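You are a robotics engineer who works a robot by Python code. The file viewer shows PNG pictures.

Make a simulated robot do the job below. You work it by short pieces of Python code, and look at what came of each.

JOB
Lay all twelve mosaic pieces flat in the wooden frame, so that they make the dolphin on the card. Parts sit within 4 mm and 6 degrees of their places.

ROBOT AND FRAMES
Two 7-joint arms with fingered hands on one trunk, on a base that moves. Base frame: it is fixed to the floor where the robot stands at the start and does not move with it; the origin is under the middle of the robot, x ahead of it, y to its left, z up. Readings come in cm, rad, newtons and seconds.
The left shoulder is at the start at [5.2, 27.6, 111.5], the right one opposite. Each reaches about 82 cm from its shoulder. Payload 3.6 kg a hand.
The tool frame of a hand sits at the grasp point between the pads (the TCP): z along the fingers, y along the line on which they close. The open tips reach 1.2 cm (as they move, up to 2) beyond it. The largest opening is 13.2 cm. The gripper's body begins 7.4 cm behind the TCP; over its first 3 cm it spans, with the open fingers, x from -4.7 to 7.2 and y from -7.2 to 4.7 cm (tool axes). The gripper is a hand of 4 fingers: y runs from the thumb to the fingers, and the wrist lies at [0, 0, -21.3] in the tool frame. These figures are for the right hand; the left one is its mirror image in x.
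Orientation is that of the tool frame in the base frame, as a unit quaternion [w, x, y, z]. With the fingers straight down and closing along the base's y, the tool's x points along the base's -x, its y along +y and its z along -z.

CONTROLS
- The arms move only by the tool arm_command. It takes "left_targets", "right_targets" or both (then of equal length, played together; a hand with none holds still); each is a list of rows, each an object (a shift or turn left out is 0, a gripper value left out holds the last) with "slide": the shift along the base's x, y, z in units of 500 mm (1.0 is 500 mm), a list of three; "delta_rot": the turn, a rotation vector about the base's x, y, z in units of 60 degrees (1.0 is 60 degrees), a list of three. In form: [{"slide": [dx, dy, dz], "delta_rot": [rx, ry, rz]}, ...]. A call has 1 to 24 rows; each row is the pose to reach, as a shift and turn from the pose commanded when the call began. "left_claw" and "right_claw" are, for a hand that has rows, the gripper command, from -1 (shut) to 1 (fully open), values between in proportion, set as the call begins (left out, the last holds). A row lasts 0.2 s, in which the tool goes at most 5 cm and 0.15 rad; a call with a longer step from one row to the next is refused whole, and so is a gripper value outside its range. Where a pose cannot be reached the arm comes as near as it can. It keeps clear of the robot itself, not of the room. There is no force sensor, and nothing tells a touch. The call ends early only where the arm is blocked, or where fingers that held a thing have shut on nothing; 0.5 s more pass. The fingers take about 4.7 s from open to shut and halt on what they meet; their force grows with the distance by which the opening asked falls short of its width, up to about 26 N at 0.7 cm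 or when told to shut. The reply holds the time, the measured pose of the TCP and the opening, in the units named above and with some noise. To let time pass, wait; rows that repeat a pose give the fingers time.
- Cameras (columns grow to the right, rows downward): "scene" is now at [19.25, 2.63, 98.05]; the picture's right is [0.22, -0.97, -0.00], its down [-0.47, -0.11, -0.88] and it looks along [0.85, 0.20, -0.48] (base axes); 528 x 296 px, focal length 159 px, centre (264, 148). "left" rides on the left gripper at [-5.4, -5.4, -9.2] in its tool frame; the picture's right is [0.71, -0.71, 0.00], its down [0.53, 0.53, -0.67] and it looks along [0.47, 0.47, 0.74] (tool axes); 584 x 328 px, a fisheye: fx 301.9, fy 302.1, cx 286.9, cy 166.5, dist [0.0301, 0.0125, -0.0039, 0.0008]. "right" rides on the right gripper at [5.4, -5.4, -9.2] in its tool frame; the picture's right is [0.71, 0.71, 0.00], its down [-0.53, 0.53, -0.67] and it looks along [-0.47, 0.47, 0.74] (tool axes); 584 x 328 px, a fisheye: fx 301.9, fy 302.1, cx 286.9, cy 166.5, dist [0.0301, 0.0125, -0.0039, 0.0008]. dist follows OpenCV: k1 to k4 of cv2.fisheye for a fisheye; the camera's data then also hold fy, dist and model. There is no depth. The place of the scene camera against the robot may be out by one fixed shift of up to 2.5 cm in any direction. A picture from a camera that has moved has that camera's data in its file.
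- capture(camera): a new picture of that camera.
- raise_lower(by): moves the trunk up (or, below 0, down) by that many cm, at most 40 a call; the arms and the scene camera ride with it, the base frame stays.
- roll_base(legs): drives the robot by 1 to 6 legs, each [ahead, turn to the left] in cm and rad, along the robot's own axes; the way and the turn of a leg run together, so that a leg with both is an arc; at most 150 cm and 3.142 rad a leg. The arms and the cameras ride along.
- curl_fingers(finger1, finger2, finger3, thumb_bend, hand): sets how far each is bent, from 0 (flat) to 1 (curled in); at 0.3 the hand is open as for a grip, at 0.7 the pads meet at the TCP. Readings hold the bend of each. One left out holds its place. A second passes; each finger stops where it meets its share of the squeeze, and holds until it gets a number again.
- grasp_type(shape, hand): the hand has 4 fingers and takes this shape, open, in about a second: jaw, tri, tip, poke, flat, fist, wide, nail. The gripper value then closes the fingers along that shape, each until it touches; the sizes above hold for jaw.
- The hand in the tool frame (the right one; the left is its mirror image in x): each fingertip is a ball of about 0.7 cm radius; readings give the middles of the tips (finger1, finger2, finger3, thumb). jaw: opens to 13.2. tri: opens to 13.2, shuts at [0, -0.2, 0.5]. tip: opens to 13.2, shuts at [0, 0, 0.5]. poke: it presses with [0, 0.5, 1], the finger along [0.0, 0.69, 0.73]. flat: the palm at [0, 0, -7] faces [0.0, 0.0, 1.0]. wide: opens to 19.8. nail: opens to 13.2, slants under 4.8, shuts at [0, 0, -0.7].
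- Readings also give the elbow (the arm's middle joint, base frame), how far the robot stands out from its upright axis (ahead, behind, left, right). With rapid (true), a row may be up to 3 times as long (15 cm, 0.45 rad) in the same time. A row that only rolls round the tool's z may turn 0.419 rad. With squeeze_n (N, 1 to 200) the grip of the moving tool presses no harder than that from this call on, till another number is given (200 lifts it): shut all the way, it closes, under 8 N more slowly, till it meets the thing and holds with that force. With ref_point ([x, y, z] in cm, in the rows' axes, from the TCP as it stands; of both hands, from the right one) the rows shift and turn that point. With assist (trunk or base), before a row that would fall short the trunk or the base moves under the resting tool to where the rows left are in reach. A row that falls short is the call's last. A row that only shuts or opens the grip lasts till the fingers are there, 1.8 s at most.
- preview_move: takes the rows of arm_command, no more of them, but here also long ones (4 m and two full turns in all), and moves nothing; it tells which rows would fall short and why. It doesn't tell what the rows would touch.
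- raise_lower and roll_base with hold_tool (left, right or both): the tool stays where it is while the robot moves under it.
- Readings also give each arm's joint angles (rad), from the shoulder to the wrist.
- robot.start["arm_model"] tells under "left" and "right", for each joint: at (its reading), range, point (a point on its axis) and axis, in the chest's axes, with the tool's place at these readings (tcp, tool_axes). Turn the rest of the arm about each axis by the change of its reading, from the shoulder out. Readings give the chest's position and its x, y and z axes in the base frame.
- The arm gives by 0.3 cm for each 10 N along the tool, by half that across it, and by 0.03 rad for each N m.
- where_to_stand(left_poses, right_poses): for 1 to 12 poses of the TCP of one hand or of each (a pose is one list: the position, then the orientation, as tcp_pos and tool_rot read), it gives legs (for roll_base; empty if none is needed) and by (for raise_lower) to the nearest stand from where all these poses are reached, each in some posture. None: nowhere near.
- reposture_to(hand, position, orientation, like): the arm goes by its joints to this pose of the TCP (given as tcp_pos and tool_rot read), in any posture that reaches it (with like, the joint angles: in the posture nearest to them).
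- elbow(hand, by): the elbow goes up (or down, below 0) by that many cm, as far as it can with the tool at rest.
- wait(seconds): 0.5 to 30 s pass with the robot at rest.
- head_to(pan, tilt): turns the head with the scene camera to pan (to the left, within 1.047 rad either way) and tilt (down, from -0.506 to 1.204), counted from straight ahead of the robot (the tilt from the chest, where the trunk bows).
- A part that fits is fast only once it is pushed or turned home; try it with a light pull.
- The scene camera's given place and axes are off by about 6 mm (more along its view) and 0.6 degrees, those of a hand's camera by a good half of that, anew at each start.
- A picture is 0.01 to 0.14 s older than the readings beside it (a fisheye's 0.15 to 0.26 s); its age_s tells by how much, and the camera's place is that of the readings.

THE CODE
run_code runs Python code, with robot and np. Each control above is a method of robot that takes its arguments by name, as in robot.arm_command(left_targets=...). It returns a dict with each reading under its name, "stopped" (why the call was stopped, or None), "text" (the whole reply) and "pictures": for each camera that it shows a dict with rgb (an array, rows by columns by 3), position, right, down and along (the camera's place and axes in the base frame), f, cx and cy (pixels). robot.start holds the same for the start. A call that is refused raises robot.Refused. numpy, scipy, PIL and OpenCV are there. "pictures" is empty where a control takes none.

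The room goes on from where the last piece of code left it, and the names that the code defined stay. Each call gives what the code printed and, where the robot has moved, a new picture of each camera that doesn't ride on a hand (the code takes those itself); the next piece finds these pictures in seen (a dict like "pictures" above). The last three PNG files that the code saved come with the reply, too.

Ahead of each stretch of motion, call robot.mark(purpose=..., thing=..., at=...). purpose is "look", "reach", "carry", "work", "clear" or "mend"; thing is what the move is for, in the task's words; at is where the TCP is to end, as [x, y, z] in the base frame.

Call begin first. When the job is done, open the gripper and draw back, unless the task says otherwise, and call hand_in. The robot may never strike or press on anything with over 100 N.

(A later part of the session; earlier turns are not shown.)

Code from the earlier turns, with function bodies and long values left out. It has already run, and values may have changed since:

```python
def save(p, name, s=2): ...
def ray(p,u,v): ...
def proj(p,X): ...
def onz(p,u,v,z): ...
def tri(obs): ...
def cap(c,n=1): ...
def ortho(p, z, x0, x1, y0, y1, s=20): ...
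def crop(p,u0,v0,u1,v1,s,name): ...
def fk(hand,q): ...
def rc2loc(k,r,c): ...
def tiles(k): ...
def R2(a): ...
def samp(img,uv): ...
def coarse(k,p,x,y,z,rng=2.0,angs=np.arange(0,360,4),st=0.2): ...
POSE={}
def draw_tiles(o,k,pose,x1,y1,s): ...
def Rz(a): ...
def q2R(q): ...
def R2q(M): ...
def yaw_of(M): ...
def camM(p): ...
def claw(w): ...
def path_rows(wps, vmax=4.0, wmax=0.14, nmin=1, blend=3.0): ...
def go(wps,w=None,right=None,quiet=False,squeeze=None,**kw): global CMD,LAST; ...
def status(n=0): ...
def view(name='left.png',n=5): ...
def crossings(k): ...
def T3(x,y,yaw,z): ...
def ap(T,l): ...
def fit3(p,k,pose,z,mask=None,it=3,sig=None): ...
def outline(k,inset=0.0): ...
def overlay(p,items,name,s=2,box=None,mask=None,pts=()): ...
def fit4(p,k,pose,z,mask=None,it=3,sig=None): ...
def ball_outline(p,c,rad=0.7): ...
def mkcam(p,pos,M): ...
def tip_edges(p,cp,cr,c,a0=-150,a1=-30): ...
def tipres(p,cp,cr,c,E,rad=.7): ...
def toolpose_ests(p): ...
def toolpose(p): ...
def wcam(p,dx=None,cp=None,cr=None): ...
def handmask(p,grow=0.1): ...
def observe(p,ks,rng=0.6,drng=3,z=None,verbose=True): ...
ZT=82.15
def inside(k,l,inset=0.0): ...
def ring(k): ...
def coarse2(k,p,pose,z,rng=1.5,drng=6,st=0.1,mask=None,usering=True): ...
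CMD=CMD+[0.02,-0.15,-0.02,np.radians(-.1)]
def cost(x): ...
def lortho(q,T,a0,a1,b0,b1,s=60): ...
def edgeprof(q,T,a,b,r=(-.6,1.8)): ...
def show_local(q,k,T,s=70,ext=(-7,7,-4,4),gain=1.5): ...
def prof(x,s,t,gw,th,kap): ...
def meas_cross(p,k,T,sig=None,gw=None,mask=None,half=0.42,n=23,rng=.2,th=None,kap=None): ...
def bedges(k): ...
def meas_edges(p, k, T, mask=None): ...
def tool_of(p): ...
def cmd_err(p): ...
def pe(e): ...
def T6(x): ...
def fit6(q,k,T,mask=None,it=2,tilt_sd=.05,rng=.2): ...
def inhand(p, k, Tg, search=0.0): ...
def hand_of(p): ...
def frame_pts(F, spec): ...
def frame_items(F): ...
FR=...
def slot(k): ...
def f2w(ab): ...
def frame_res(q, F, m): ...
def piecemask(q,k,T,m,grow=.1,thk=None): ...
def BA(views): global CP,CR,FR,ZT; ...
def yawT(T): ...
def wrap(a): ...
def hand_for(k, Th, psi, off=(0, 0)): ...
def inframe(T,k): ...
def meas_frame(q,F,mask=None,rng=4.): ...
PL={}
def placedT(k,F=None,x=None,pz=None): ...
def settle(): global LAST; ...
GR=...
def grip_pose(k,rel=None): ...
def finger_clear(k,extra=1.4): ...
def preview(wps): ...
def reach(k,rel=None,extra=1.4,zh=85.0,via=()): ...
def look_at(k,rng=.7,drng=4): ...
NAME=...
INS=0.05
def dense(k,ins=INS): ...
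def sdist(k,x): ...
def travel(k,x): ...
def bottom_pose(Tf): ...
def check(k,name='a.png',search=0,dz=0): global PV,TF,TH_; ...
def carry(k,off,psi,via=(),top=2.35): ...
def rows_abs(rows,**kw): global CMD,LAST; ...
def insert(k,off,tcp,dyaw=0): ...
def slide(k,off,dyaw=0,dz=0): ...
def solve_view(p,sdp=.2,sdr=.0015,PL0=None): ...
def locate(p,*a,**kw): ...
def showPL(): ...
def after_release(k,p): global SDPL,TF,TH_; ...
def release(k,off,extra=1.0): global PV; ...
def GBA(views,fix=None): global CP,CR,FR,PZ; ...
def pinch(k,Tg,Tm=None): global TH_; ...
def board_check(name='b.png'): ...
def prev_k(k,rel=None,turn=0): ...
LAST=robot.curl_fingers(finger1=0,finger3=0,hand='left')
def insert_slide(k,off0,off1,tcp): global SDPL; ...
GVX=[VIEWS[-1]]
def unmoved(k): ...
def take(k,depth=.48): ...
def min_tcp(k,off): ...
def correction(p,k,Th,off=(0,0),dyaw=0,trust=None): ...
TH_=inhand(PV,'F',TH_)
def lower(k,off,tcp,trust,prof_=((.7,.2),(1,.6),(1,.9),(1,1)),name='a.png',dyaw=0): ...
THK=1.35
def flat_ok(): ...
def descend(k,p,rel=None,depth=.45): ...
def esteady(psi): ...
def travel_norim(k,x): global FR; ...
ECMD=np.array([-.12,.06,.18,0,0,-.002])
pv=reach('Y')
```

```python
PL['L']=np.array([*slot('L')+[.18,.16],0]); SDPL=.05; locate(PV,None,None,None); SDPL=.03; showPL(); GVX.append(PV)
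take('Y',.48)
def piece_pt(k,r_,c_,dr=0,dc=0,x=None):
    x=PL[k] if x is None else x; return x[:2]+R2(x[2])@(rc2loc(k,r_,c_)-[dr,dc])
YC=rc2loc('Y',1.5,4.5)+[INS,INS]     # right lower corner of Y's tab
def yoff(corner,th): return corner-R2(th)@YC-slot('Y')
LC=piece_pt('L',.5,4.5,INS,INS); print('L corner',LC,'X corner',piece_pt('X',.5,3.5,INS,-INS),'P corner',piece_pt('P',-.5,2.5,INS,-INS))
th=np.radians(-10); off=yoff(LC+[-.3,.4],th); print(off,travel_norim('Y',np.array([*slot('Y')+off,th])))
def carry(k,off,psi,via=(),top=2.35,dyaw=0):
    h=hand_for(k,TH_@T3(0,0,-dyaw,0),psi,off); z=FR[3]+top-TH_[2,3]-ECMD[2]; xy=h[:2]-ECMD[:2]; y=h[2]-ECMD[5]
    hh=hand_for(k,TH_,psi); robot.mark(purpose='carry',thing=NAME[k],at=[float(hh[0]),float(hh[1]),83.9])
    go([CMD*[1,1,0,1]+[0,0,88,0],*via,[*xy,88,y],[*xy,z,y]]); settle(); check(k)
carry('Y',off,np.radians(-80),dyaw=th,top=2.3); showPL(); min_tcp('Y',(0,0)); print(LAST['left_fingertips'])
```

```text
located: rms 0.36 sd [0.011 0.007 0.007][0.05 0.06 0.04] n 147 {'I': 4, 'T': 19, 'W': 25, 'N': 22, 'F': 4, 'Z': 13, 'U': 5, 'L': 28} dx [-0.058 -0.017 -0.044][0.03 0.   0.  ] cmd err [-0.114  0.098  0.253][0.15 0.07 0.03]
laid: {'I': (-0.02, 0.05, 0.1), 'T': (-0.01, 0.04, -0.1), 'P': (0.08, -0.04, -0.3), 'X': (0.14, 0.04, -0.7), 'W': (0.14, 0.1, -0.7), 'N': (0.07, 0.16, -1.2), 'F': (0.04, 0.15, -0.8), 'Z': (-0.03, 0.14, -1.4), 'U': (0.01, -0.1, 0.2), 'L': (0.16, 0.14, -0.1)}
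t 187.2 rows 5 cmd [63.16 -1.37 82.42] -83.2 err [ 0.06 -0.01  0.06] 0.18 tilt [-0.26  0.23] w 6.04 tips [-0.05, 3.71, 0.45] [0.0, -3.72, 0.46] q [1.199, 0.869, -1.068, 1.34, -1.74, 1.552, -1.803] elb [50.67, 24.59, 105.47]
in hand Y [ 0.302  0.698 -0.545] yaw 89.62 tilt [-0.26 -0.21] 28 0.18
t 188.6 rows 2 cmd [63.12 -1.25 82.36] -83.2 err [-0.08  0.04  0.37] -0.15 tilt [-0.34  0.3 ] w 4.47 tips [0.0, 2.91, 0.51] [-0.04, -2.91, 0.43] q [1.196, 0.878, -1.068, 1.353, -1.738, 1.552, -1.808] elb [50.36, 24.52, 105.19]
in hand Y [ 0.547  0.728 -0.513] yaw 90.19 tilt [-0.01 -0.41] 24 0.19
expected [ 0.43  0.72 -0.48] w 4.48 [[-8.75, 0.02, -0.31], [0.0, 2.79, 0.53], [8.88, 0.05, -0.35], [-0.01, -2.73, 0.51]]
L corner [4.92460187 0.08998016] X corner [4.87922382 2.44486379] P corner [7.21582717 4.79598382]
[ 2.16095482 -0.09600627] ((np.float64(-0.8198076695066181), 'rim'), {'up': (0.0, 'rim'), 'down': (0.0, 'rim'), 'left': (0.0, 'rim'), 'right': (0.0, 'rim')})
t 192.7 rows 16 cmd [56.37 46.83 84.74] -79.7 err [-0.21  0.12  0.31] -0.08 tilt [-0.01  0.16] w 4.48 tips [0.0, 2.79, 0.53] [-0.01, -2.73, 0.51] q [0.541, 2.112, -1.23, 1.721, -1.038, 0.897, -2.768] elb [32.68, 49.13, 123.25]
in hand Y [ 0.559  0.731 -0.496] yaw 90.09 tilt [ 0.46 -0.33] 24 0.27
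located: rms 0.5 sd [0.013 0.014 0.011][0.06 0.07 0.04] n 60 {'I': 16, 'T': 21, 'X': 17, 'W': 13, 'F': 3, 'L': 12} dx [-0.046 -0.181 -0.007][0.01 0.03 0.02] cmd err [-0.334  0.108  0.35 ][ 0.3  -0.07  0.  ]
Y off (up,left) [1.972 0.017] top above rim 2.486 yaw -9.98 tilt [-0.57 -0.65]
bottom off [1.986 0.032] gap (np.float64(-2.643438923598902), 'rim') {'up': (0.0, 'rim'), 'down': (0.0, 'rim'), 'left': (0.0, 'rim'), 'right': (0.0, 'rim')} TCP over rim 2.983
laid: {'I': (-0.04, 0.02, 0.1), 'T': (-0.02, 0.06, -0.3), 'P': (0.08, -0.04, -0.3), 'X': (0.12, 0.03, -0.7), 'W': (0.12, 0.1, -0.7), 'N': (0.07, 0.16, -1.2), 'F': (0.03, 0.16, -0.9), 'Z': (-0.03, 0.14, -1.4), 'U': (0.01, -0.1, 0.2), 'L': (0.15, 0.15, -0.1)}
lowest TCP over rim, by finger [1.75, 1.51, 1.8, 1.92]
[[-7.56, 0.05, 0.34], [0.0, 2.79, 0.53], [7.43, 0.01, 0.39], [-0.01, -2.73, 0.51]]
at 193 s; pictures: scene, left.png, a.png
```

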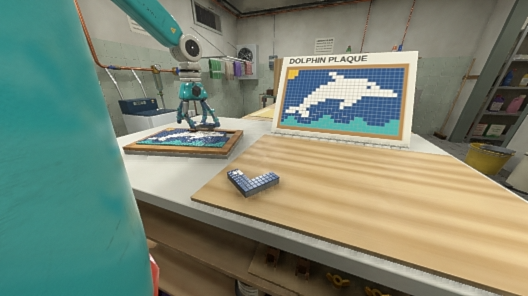

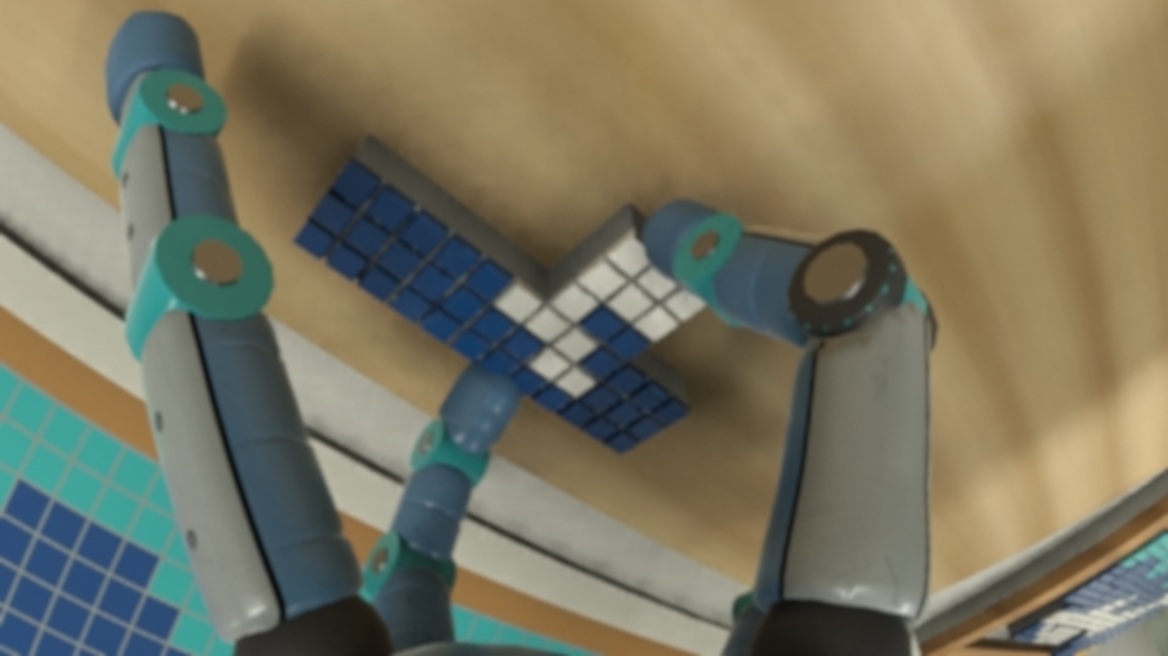

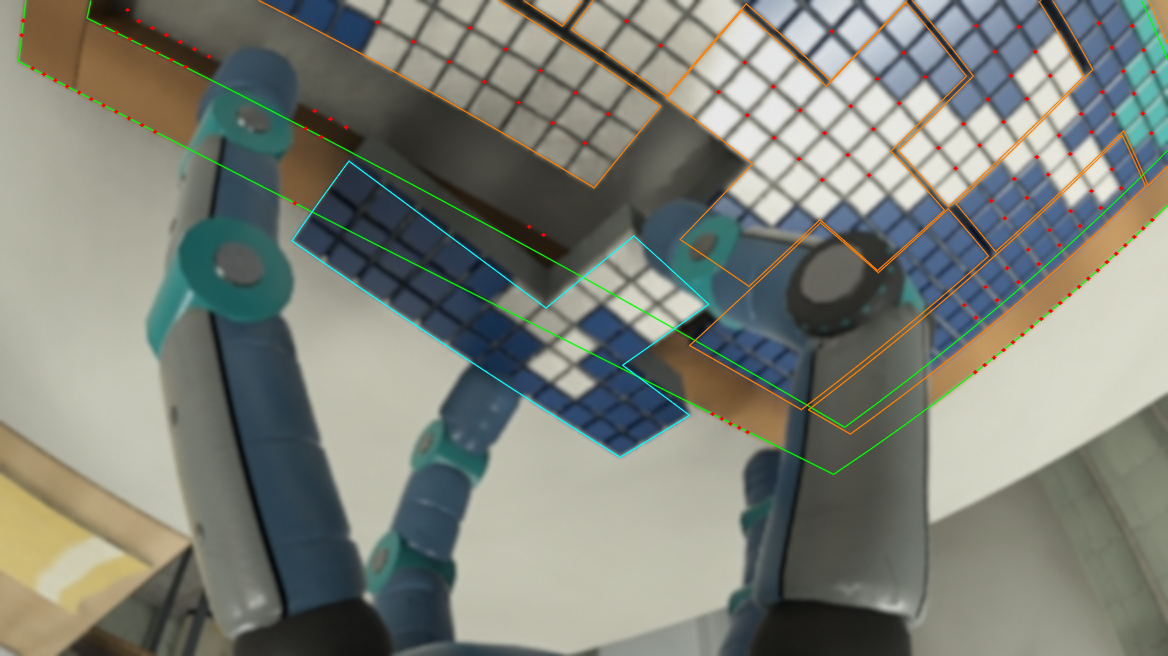

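```python
def travel_norim(k,x):
    global FR
    F=FR.copy(); FR[5:7]+=10
    try: return sdist(k,x),travel(k,x)
    finally: FR=F
LC=piece_pt('L',.5,4.5,INS,INS); print(travel_norim('Y',np.array([*slot('Y')+yoff(LC+[-.3,.3],th),th])))
robot.mark(purpose='mend',thing=NAME['L'],at=[float(CMD[0]),float(CMD[1])-.7,84.1])
TRUST=.35; insert_slide_yaw=th
def insert_slide(k,off0,off1,tcp,y0=0,y1=0):
    c=correction(PV,k,TH_,off0,y0); c1=correction(PV,k,TH_,off1,y1); dz=np.array([0,0,FR[3]+tcp-hand_of(PV)[2,3],0]); print('corr',np.round(c+dz,3),np.round(c1,3))
    rows_abs([CMD+c*a+dz*b+(c1-c)*s for a,b,s in ((.7,.08,0),(1,.28,0),(1,.6,0),(1,.9,0),(1,1,.1),(1,1,.5),(1,1,.87),(1,1,1))]); settle()
insert_slide('Y',yoff(LC+[-.3,.3],th),yoff(LC+[-.33,-.33],th),1.99,th,th); TRUST=1
PL['L'][1]-=.3
SDPL=.15; check('Y'); SDPL=.03; showPL(); print(travel_norim('Y',bottom_pose(TF)))
```

```text
((0.14702500453595352, 'X'), {'up': (0.59, '-'), 'down': (0.15, 'X'), 'left': (0.59, '-'), 'right': (0.3, 'L')})
corr [ 0.098 -0.113 -0.889 -0.   ] [ 0.29  -0.714  0.104 -0.   ]
t 195.2 rows 8 cmd [56.66 46.11 83.85] -79.7 err [-0.11  0.02  0.15] -0.07 tilt [0.15 0.18] w 4.48 tips [0.0, 2.79, 0.53] [-0.01, -2.73, 0.51] q [0.532, 2.079, -1.215, 1.724, -1.077, 0.888, -2.719] elb [33.44, 48.78, 122.33]
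in hand Y [ 0.559  0.728 -0.483] yaw 90.09 tilt [-0.29 -0.34] 24 0.25
located: rms 0.43 sd [0.016 0.021 0.01 ][0.07 0.07 0.06] n 54 {'I': 18, 'T': 15, 'P': 3, 'X': 13, 'W': 16, 'F': 8, 'L': 13} dx [-0.036 -0.108  0.026][0.03 0.01 0.02] cmd err [-0.229 -0.027  0.231][ 0.25 -0.08 -0.03]
Y off (up,left) [ 2.043 -0.917] top above rim 1.491 yaw -10.02 tilt [-0.45  0.13]
bottom off [ 2.054 -0.92 ] gap (np.float64(-2.71353220581876), 'rim') {'up': (0.0, 'rim'), 'down': (0.0, 'rim'), 'left': (0.0, 'rim'), 'right': (0.0, 'rim')} TCP over rim 1.975
laid: {'I': (-0.04, 0.02, -0.1), 'T': (-0.03, 0.05, -0.0), 'P': (0.07, -0.01, -0.3), 'X': (0.12, 0.04, -0.6), 'W': (0.11, 0.11, -0.9), 'N': (0.07, 0.16, -1.2), 'F': (0.01, 0.18, -0.9), 'Z': (-0.03, 0.14, -1.4), 'U': (0.01, -0.1, 0.2), 'L': (0.05, -0.32, -0.7)}
((0.05705826811450197, 'L'), {'up': (0.59, '-'), 'down': (0.25, 'L'), 'left': (0.59, '-'), 'right': (0.06, 'L')})
at 196 s; pictures: scene, a.png
```

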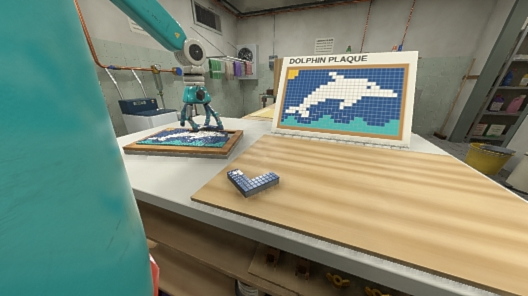

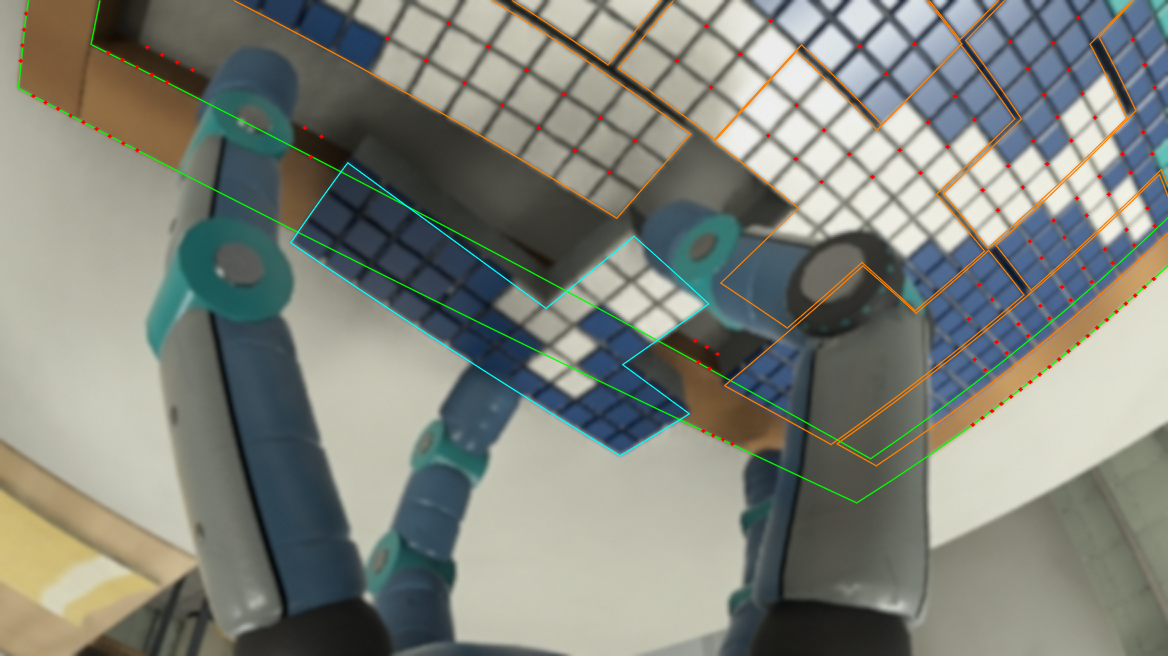

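```python
x=bottom_pose(TF); c0=x[:2]+R2(x[2])@YC; cN=slot('Y')+YC
st=[(c0+[0,.12],x[2]*.75),(np.array([c0[0],cN[1]-.2]),x[2]*.35),(np.array([c0[0]-.1,cN[1]-.17]),x[2]*.08),(cN+[1.5,-.17],0),(cN+[.9,-.17],0),(cN+[.4,-.15],0),(cN+[.1,-.1],0),(cN+[-.02,-.08],0)]
for c_,t_ in st: print(travel_norim('Y',np.array([*slot('Y')+yoff(c_,t_),t_]))[0])
robot.mark(purpose='carry',thing=NAME['Y'],at=[*map(float,hand_for('Y',TH_,CMD[3])[:2]),84.0])
rows_abs([CMD+correction(PV,'Y',TH_,yoff(c_,t_),t_,.6)*[1,1,0,1] for c_,t_ in st]); settle()
SDPL=.08; check('Y'); SDPL=.03; showPL(); print(travel_norim('Y',bottom_pose(TF)))
def rimgap(k):
    x=bottom_pose(TF); D=dense(k)@R2(x[2]).T+x[:2]; return np.round([FR[5]-D[:,0].max(),FR[6]+D[:,1].min()],3)
print('gap to far rim, right rim',rimgap('Y'))
```

```text
(0.17704974467533438, 'L')
(0.24012464867419045, 'L')
(0.26893032879892886, 'L')
(0.24730957930123687, 'P')
(0.250054273635218, 'P')
(0.22883463879032956, 'P')
(0.07285911817032256, 'X')
(-0.04735728065260766, 'X')
t 197.5 rows 8 cmd [54.33 46.   83.85] -69.7 err [-0.22 -0.01  0.18] 0.04 tilt [-0.06  0.32] w 4.48 tips [0.0, 2.79, 0.53] [-0.01, -2.73, 0.51] q [0.501, 2.142, -1.237, 1.815, -1.061, 0.824, -2.543] elb [31.98, 48.81, 124.21]
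in hand Y [ 0.556  0.73  -0.496] yaw 89.94 tilt [ 0.02 -0.49] 24 0.26
located: rms 0.46 sd [0.015 0.022 0.01 ][0.06 0.06 0.05] n 81 {'I': 8, 'T': 24, 'P': 9, 'W': 19, 'N': 5, 'F': 15, 'Z': 3, 'L': 16} dx [-0.015 -0.078  0.003][ 0.03 -0.01 -0.04] cmd err [-0.169  0.082  0.262][ 0.31  0.06 -0.01]
Y off (up,left) [ 0.02  -0.005] top above rim 1.507 yaw -0.12 tilt [-0.55 -0.33]
bottom off [0.033 0.002] gap (0.015547162355216578, 'X') {'up': (0.06, 'rim'), 'down': (0.03, 'X'), 'left': (0.08, 'P'), 'right': (0.43, 'L')} TCP over rim 2.005
laid: {'I': (-0.04, 0.03, -0.1), 'T': (-0.02, 0.07, -0.4), 'P': (0.09, -0.01, -0.3), 'X': (0.12, 0.04, -0.6), 'W': (0.13, 0.12, -0.9), 'N': (0.06, 0.18, -1.0), 'F': (0.03, 0.18, -1.0), 'Z': (-0.05, 0.15, -1.4), 'U': (0.01, -0.1, 0.2), 'L': (0.06, -0.32, -0.5)}
((0.015547162355216578, 'X'), {'up': (0.59, '-'), 'down': (0.03, 'X'), 'left': (0.08, 'P'), 'right': (0.43, 'L')})
gap to far rim, right rim [0.057 7.31 ]
at 198 s; pictures: scene, a.png
```

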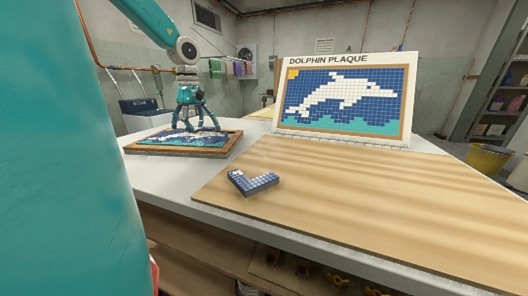

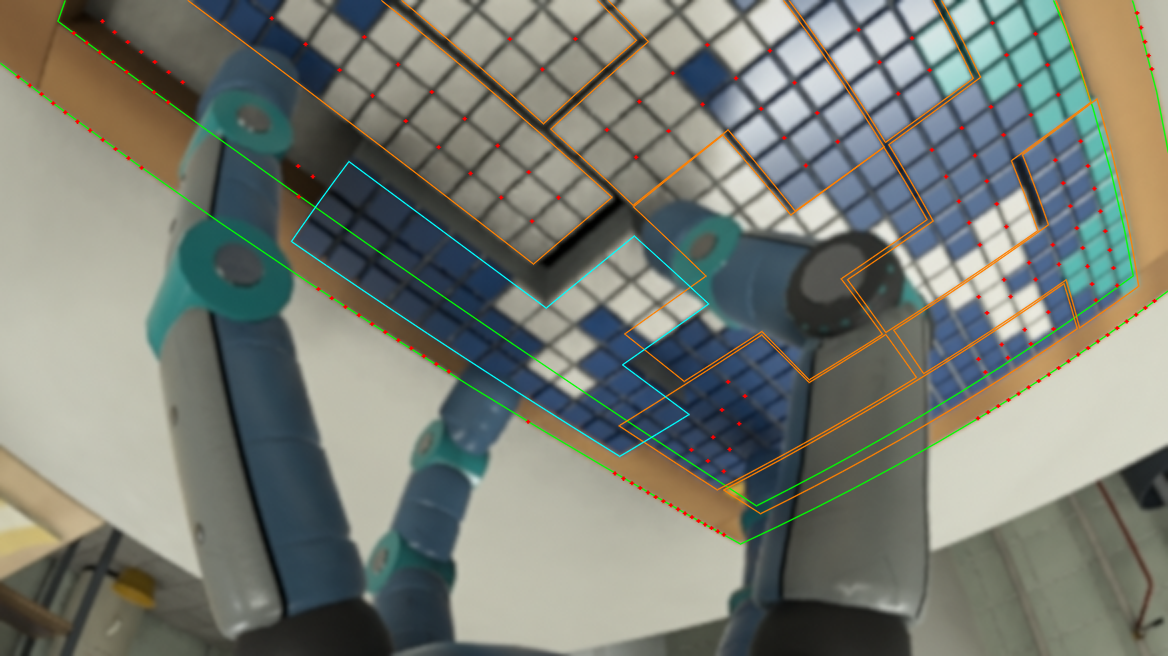

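```python
slide('Y',(-.05,-.02),dz=-.1); settle(); SDPL=.08; check('Y',None); SDPL=.03; showPL(); print(rimgap('Y'))
assert rimgap('Y')[0]>.06
release('Y',(-.02,-.02)); overlay(wcam(PV),[],'b.png',2); print(flat_ok())
```

```text
slide [-0.072 -0.042 -0.1    0.002]
t 198.9 rows 4 cmd [54.25 45.96 83.75] -69.6 err [-0.05  0.02  0.22] -0.08 tilt [0.01 0.41] w 4.48 tips [0.0, 2.79, 0.53] [-0.01, -2.76, 0.5] q [0.499, 2.142, -1.237, 1.819, -1.063, 0.819, -2.539] elb [32.2, 48.88, 124.04]
in hand Y [ 0.565  0.733 -0.498] yaw 90.05 tilt [ 1.25 -0.3 ] 24 0.21
located: rms 0.43 sd [0.015 0.021 0.01 ][0.06 0.06 0.05] n 87 {'I': 8, 'T': 24, 'P': 10, 'W': 19, 'N': 5, 'F': 16, 'Z': 3, 'L': 15} dx [-0.065 -0.064 -0.025][-0.02 -0.01 -0.01] cmd err [-0.179  0.083  0.285][ 0.31  0.04 -0.14]
Y off (up,left) [-0.068 -0.024] top above rim 1.428 yaw -0.02 tilt [-0.38 -1.56]
bottom off [-0.059  0.013] gap (-0.07732531331302063, 'X') {'up': (0.0, 'X'), 'down': (0.0, 'X'), 'left': (0.0, 'X'), 'right': (0.0, 'X')} TCP over rim 1.929
laid: {'I': (-0.04, 0.03, -0.0), 'T': (-0.02, 0.07, -0.4), 'P': (0.1, -0.01, -0.4), 'X': (0.12, 0.04, -0.6), 'W': (0.13, 0.13, -0.9), 'N': (0.06, 0.18, -1.0), 'F': (0.02, 0.18, -0.9), 'Z': (-0.05, 0.15, -1.2), 'U': (0.01, -0.1, 0.2), 'L': (0.03, -0.31, -0.1)}
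[0.157 7.323]
t 200.9 rows 1 cmd [54.25 45.96 83.75] -69.6 err [-0.12  0.14  0.15] -0.08 tilt [-0.06  0.32] w 5.74 tips [0.02, 3.6, 0.47] [0.07, -3.45, 0.48] q [0.499, 2.143, -1.239, 1.817, -1.061, 0.819, -2.543] elb [32.2, 48.88, 124.04]
located: rms 0.53 sd [0.015 0.023 0.009][0.06 0.06 0.06] n 83 {'I': 7, 'T': 22, 'P': 18, 'X': 6, 'W': 16, 'N': 5, 'F': 14, 'Z': 3, 'L': 16, 'Y': 28} dx [ 0.009 -0.064 -0.006][-0.01  0.01 -0.05] cmd err [-0.206  0.158  0.254][ 0.29  0.05 -0.13]
in hand Y [ 0.555  0.816 -1.454] yaw 89.83 tilt [-0.26 -0.04] 28 0.21
Y off (up,left) [0.015 0.071] top above rim 0.442 yaw -0.24 tilt [-0.09 -0.03]
laid: {'I': (-0.03, 0.03, 0.0), 'T': (-0.01, 0.07, -0.4), 'P': (0.1, -0.0, -0.2), 'X': (0.06, 0.07, -0.4), 'W': (0.14, 0.13, -0.9), 'N': (0.07, 0.18, -1.0), 'F': (0.03, 0.19, -1.0), 'Z': (-0.04, 0.15, -1.1), 'U': (0.01, -0.1, 0.2), 'L': (0.03, -0.3, -0.2), 'Y': (0.02, 0.07, -0.3)}
True
at 201 s; pictures: scene, a.png, b.png
```

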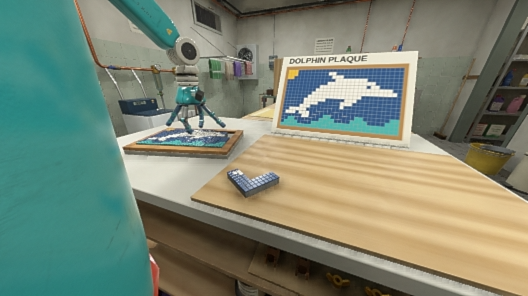

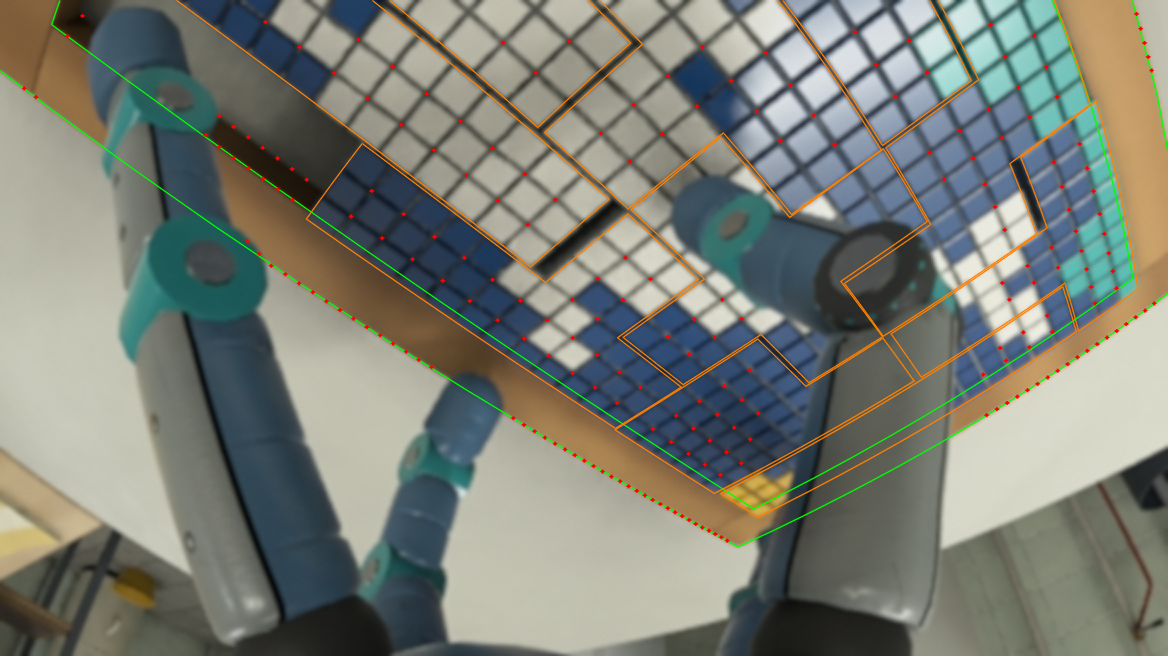

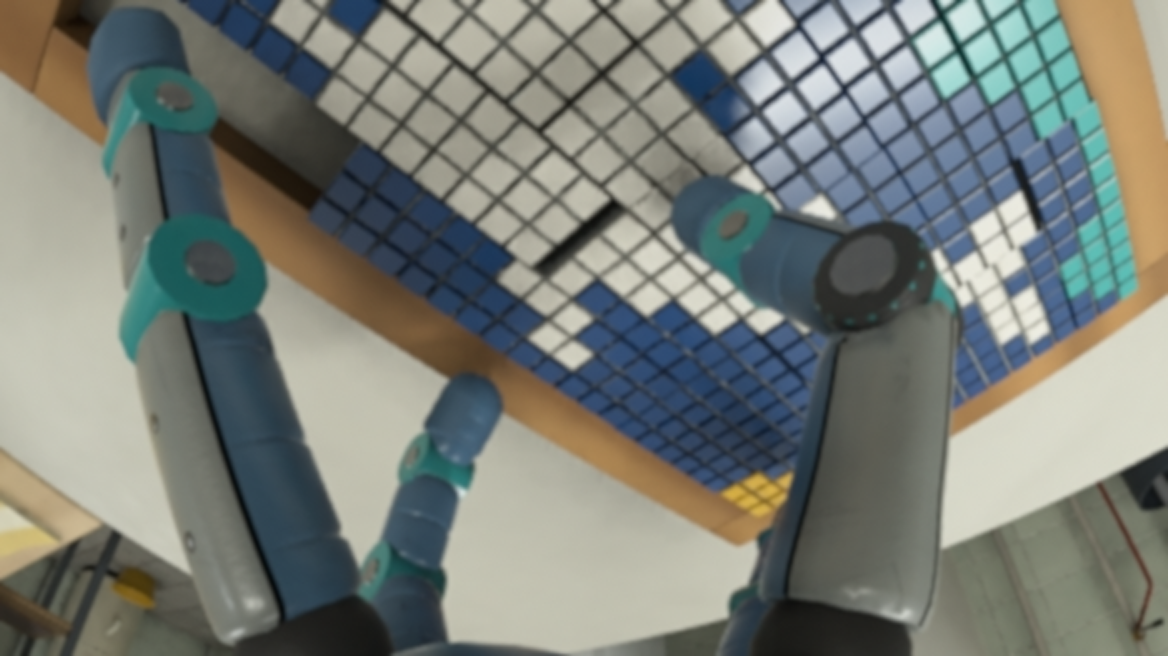

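```python
GVX.append(PV)
print(unmoved('V'),POSE['V'])
for gr in (((.27,8),3,0),((1,8.73),3,90),((.95,9),1,0),((0,8.05),1,90)):
    GR['V']=gr; print(gr,np.round(grip_pose('V')[0],2)); prev_k('V')
```

```text
V same as before: 0.98
True [38.71859372 16.21838693  4.21905489]
((0.27, 8), 3, 0) [39.19 15.07 -2.06]
V None -118 20 every row is in reach

((1, 8.73), 3, 90) [38.48 17.44 -0.49]
V None -28 110 left hand would fall short: row 1, 2 (row 1: joint 2, 4 at its end (1 is at the shoulder); short by 5.9 cm and 0.14 rad; another posture of the arm reaches the last pose; with assist the robot looks for a place from which the rows are in reach)

((0.95, 9), 1, 0) [37.85 17.64 -2.06]
V None -118 20 left hand would fall short: row 1, 2, 3 (row 1: joint 2, 4 at its end (1 is at the shoulder); short by 7.5 cm and 0.192 rad; another posture of the arm reaches the last pose; with assist the robot looks for a place from which the rows are in reach)

((0, 8.05), 1, 90) [38.78 14.55 -0.49]
V None -28 110 every row is in reach
at 201 s; pictures: scene
```

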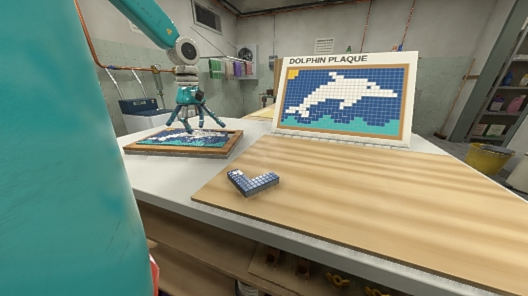

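```python
GR['V']=((.26,8),3,0); g,pl=grip_pose('V')
for m in (0,.3,.6,1.0):
    gx=g[:2]+np.array([-.92,.38])*m
    rows=path_rows([CMD*[1,1,0,1]+[0,0,88.5,0],[45,18,88.5,g[2]+.1],[*gx,88.5,g[2]],[*gx,82.3,g[2]]])
    print(m,len(rows),robot.preview_move(left_targets=[{'slide':[float(x) for x in (q[:3]-CMD[:3])/50],'delta_rot':[0,0,float((q[3]-CMD[3])/np.radians(60))]} for q in rows])['text'].split('left fingertips')[0])
```

```text
0 13 every row is in reach

0.3 13 every row is in reach

0.6 13 every row is in reach

1.0 13 every row is in reach
at 201 s; pictures: scene
```

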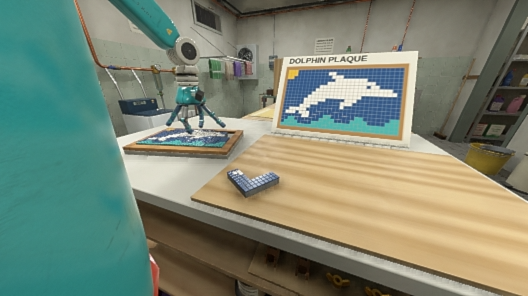

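```python
pv=reach('V',via=[[44,19,88.5,g[2]+.1]]); print(LAST['text'])
```

```text
t 205.1 rows 12 cmd [39.18 15.05 85.  ] -118.3 err [0.12 0.13 0.33] -0.14 tilt [-0.12  0.2 ] w 8.42 tips [0.01, 4.97, 0.44] [-0.02, -4.99, 0.53] q [-0.817, 2.435, 0.583, 2.487, -1.531, 0.785, -1.834] elb [41.26, 35.89, 127.08]
V was [38.719 16.218  4.219] coarse [38.72 16.12  4.22] 0.1 fine [38.735 16.159 82.186] -2.062 28 0.07
t: 205.6
left_tcp_pos: [39.3, 15.2, 85.35]
left_tool_rot: [-0.002, 0.859, 0.512, 0.0]
left_width: 8.42
left_shape: tip
left_bend: [0.05, 0.44, 0.09, 0.44]
left_fingertips: [[-9.42, 0.02, -0.91], [0.01, 4.97, 0.44], [9.22, 0.08, -0.61], [-0.02, -4.99, 0.53]]
left_joint angles: [-0.817, 2.433, 0.581, 2.487, -1.529, 0.785, -1.834]
left_elbow: [41.26, 35.89, 127.08]
right_tcp_pos: [13.34, -28.51, 109.98]
right_tool_rot: [-0.001, 0.265, 0.964, 0.001]
right_width: 13.2
right_shape: jaw
right_bend: [0.3, 0.3, 0.3, 0.3]
right_fingertips: [[7.17, -0.01, 0.4], [-0.07, 7.27, 0.48], [-7.18, 0.01, 0.45], [0.03, -7.26, 0.52]]
right_joint angles: [1.759, 1.197, -0.817, 2.307, 2.267, -1.799, 0.084]
right_elbow: [-0.7, -52.31, 123.16]
trunk travel left (down, up): [-37.3, 30.3]
robot x, y, heading: [1.13, 2.03, -0.532]
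stands out: [34.2, 25.0, 56.8, 54.8]
chest position: [2.02, 1.67, 109.46]
chest axes: [[0.8591, -0.5093, -0.0515], [0.5099, 0.8602, 0.0], [0.0443, -0.0263, 0.9987]]
head pan, tilt: [1.0, 0.398]
at 206 s; pictures: scene, a.png
```

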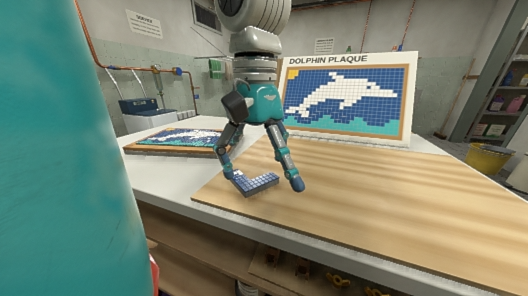

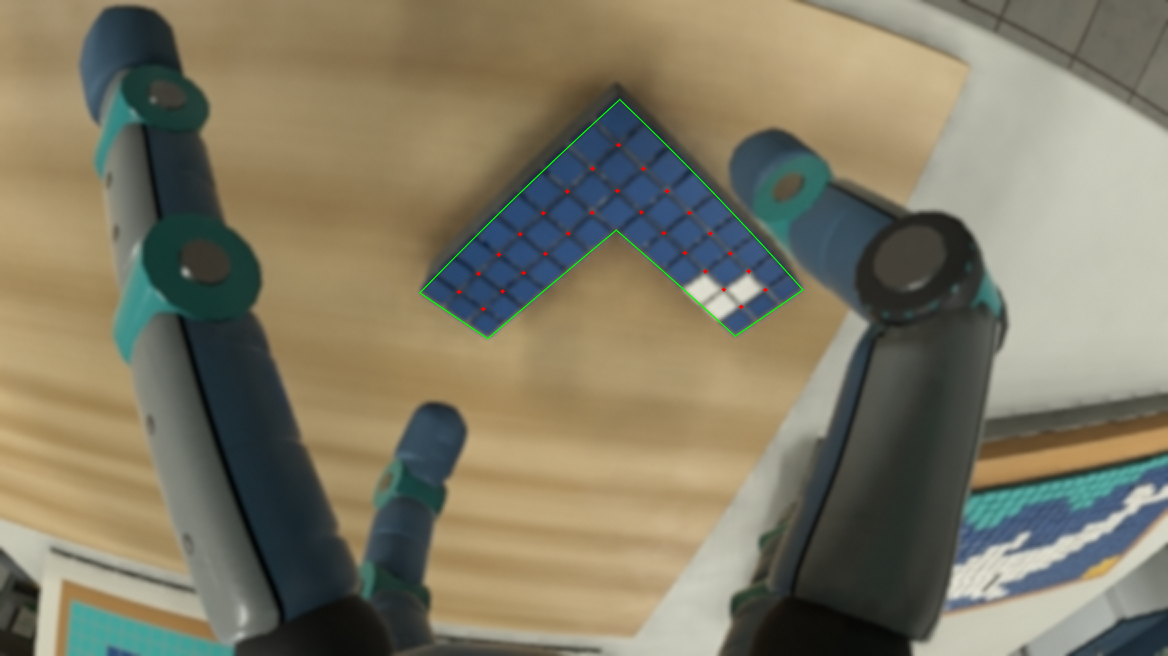

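```python
take('V',.46)
h=hand_for('V',TH_,np.radians(20),(.3,-.65)); via=[[44,19,88,CMD[3]+.55]]
rows=path_rows([CMD*[1,1,0,1]+[0,0,88,0],*via,[*h[:2],88,h[2]],[*h[:2],83.7,h[2]]])
tx=robot.preview_move(left_targets=[{'slide':[float(x) for x in (q[:3]-CMD[:3])/50],'delta_rot':[0,0,float((q[3]-CMD[3])/np.radians(60))]} for q in rows[:24]])['text']; print(len(rows),tx); assert 'every row' in tx
carry('V',(.3,-.65),np.radians(20),via=via,top=2.35); showPL(); min_tcp('V',(0,0)); print(travel_norim('V',bottom_pose(TF)))
```

```text
t 206.9 rows 5 cmd [39.24 14.84 82.41] -118.1 err [-0.11  0.15  0.31] -0.34 tilt [-0.02  0.26] w 8.42 tips [0.01, 4.97, 0.44] [-0.02, -4.99, 0.53] q [-0.979, 2.484, 0.646, 2.456, -1.665, 0.752, -1.733] elb [42.97, 34.17, 125.2]
in hand V [-0.918 -0.987 -0.521] yaw 0.19 tilt [-0.45  0.13] 25 0.12
t 208.3 rows 2 cmd [39.26 14.95 82.35] -118.1 err [-0.11 -0.09  0.17] -0.18 tilt [-0.12  0.2 ] w 6.87 tips [0.02, 4.13, 0.44] [-0.02, -4.04, 0.5] q [-0.981, 2.48, 0.641, 2.457, -1.672, 0.75, -1.731] elb [42.89, 34.15, 125.15]
in hand V [-0.825 -1.051 -0.423] yaw 0.29 tilt [-0.37  0.15] 21 0.1
expected [-0.82 -0.96 -0.46] w 6.57 [[-8.98, 0.01, -0.3], [-0.04, 4.02, 0.48], [8.93, 0.0, -0.36], [-0.08, -3.98, 0.5]]
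21 every row is in reach
left fingertips at the last pose, as now bent (base frame): [[66.6, 40.3, 84.1], [56.9, 40.9, 83.3], [49.8, 34.2, 84.2], [59.6, 33.5, 83.3]]
t 213.5 rows 21 cmd [58.49 37.19 84.7 ] 20.2 err [-0.09  0.03  0.33] 0.08 tilt [0. 0.] w 6.57 tips [-0.04, 4.02, 0.48] [-0.08, -3.98, 0.5] q [-0.677, 1.862, 0.321, 1.74, -1.323, 1.133, -0.621] elb [35.05, 49.95, 117.8]
in hand V [-0.833 -1.041 -0.432] yaw 0.33 tilt [-1.54  0.18] 21 0.19
located: rms 0.49 sd [0.03  0.022 0.028][0.07 0.06 0.07] n 27 {'T': 3, 'X': 5, 'W': 7, 'N': 18, 'F': 26, 'Z': 24, 'L': 9, 'Y': 8} dx [ 0.029  0.04  -0.072][-0.02 -0.01 -0.  ] cmd err [-0.068  0.018  0.326][-0.02 -0.01 -0.1 ]
V off (up,left) [ 0.318 -0.695] top above rim 2.488 yaw 0.05 tilt [-1.54  0.21]
bottom off [ 0.354 -0.7  ] gap (np.float64(-0.5928861376601606), 'rim') {'up': (0.0, 'rim'), 'down': (0.0, 'rim'), 'left': (0.0, 'rim'), 'right': (0.0, 'rim')} TCP over rim 2.919
laid: {'I': (-0.03, 0.03, 0.0), 'T': (-0.0, 0.07, -0.4), 'P': (0.1, -0.0, -0.2), 'X': (0.05, 0.07, -0.5), 'W': (0.14, 0.12, -0.9), 'N': (0.08, 0.18, -1.0), 'F': (0.03, 0.19, -1.0), 'Z': (-0.03, 0.16, -1.0), 'U': (0.01, -0.1, 0.2), 'L': (0.02, -0.3, -0.3), 'Y': (0.03, 0.08, -0.2)}
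lowest TCP over rim, by finger [0.48, 1.89, 1.71, 1.48]
((0.42594934358647274, 'L'), {'up': (0.59, '-'), 'down': (0.43, 'L'), 'left': (0.5, 'L'), 'right': (0.59, '-')})
at 214 s; pictures: scene, left.png, a.png
```

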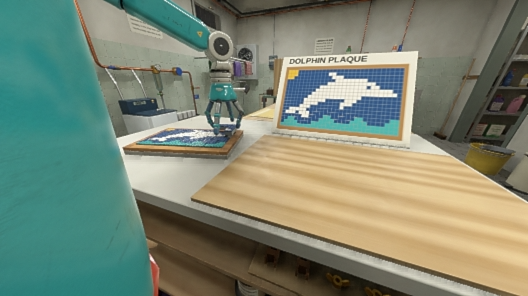

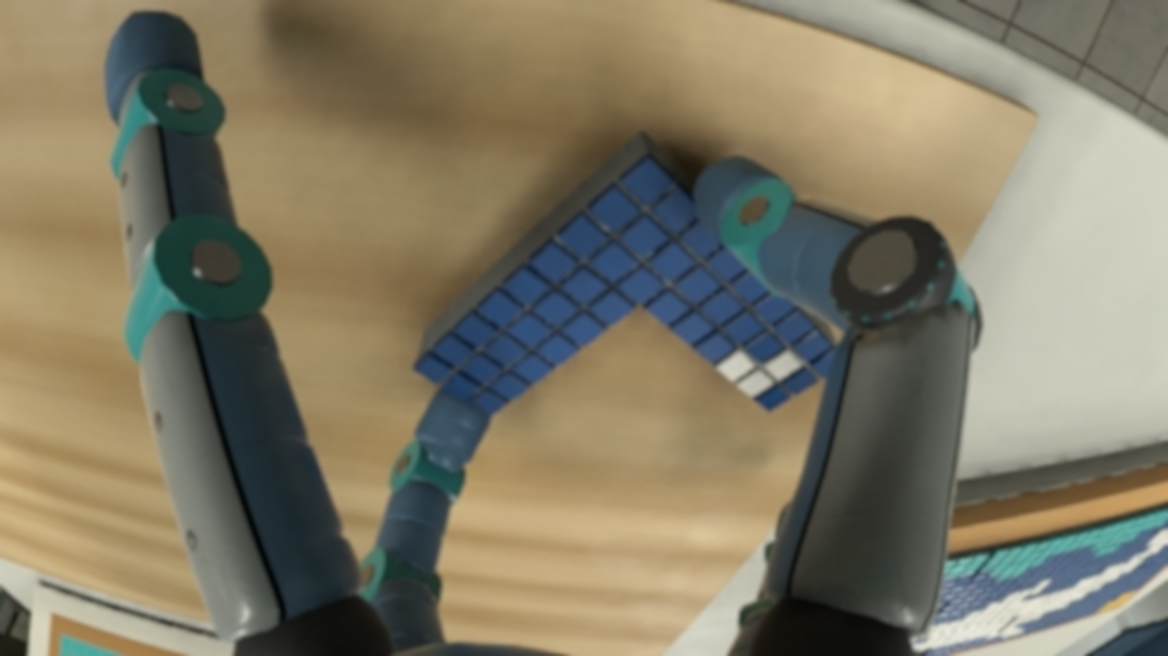

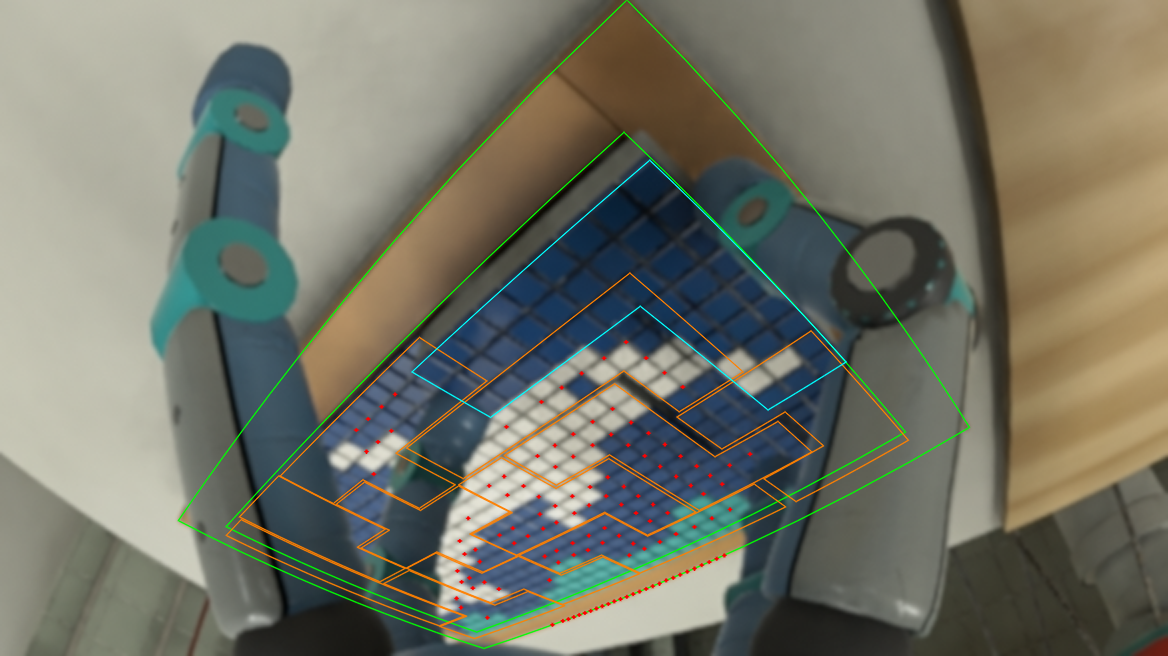

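```python
def esteady(psi): return np.array([-.1,.06,.24,0,0,-.001])
TRUST=.5; insert_slide('V',(.22,-.6),(0.02,.06),2.0); TRUST=1
PL['L'][1]+=.25
SDPL=.08; check('V'); SDPL=.03; showPL(); print(rimgap('V'),LAST['left_fingertips'])
q=wcam(PV); q2=dict(q); q2['rgb']=np.clip(q['rgb']*1.8,0,255).astype(np.uint8)
overlay(q2,frame_items(FR)[::2]+[(ap(hand_of(PV)@TH_@T3(0,0,0,-THK),outline('V',.05)),(255,0,255))],'b.png',6,(190,0,400,170))
```

```text
corr [-0.143  0.024 -0.876 -0.001] [-0.56   0.574  0.043 -0.001]
t 215.8 rows 8 cmd [57.93 37.76 83.82] 20.1 err [-0.16  0.23  0.13] 0.01 tilt [0. 0.] w 6.57 tips [-0.04, 4.02, 0.48] [-0.08, -3.98, 0.5] q [-0.731, 1.841, 0.349, 1.751, -1.346, 1.11, -0.625] elb [34.69, 50.34, 117.63]
in hand V [-0.829 -1.051 -0.426] yaw 0.31 tilt [-1.64  0.13] 21 0.21
located: rms 0.42 sd [0.032 0.013 0.022][0.08 0.07 0.07] n 31 {'T': 4, 'X': 8, 'W': 7, 'N': 18, 'F': 27, 'Z': 21, 'L': 11, 'Y': 6} dx [ 0.006  0.005 -0.05 ][-0.05 -0.    0.03] cmd err [-0.135  0.157  0.151][-0.05  0.   -0.03]
V off (up,left) [-0.018  0.181] top above rim 1.443 yaw 0.05 tilt [-1.62  0.19]
bottom off [0.02  0.176] gap (0.01963411517294165, 'L') {'up': (0.08, 'rim'), 'down': (0.11, 'U'), 'left': (0.02, 'L'), 'right': (0.29, 'rim')} TCP over rim 1.868
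laid: {'I': (-0.03, 0.03, 0.0), 'T': (0.01, 0.09, -0.3), 'P': (0.1, -0.0, -0.2), 'X': (0.06, 0.06, -0.3), 'W': (0.13, 0.1, -1.1), 'N': (0.08, 0.18, -1.2), 'F': (0.04, 0.18, -1.2), 'Z': (-0.02, 0.15, -0.9), 'U': (0.01, -0.1, 0.2), 'L': (-0.02, 0.1, 0.0), 'Y': (0.03, 0.1, 0.2)}
[0.077 0.283] [[-7.68, -0.07, 0.42], [-0.04, 4.02, 0.48], [7.88, 0.08, 0.3], [-0.08, -3.98, 0.5]]
at 216 s; pictures: scene, a.png, b.png
```

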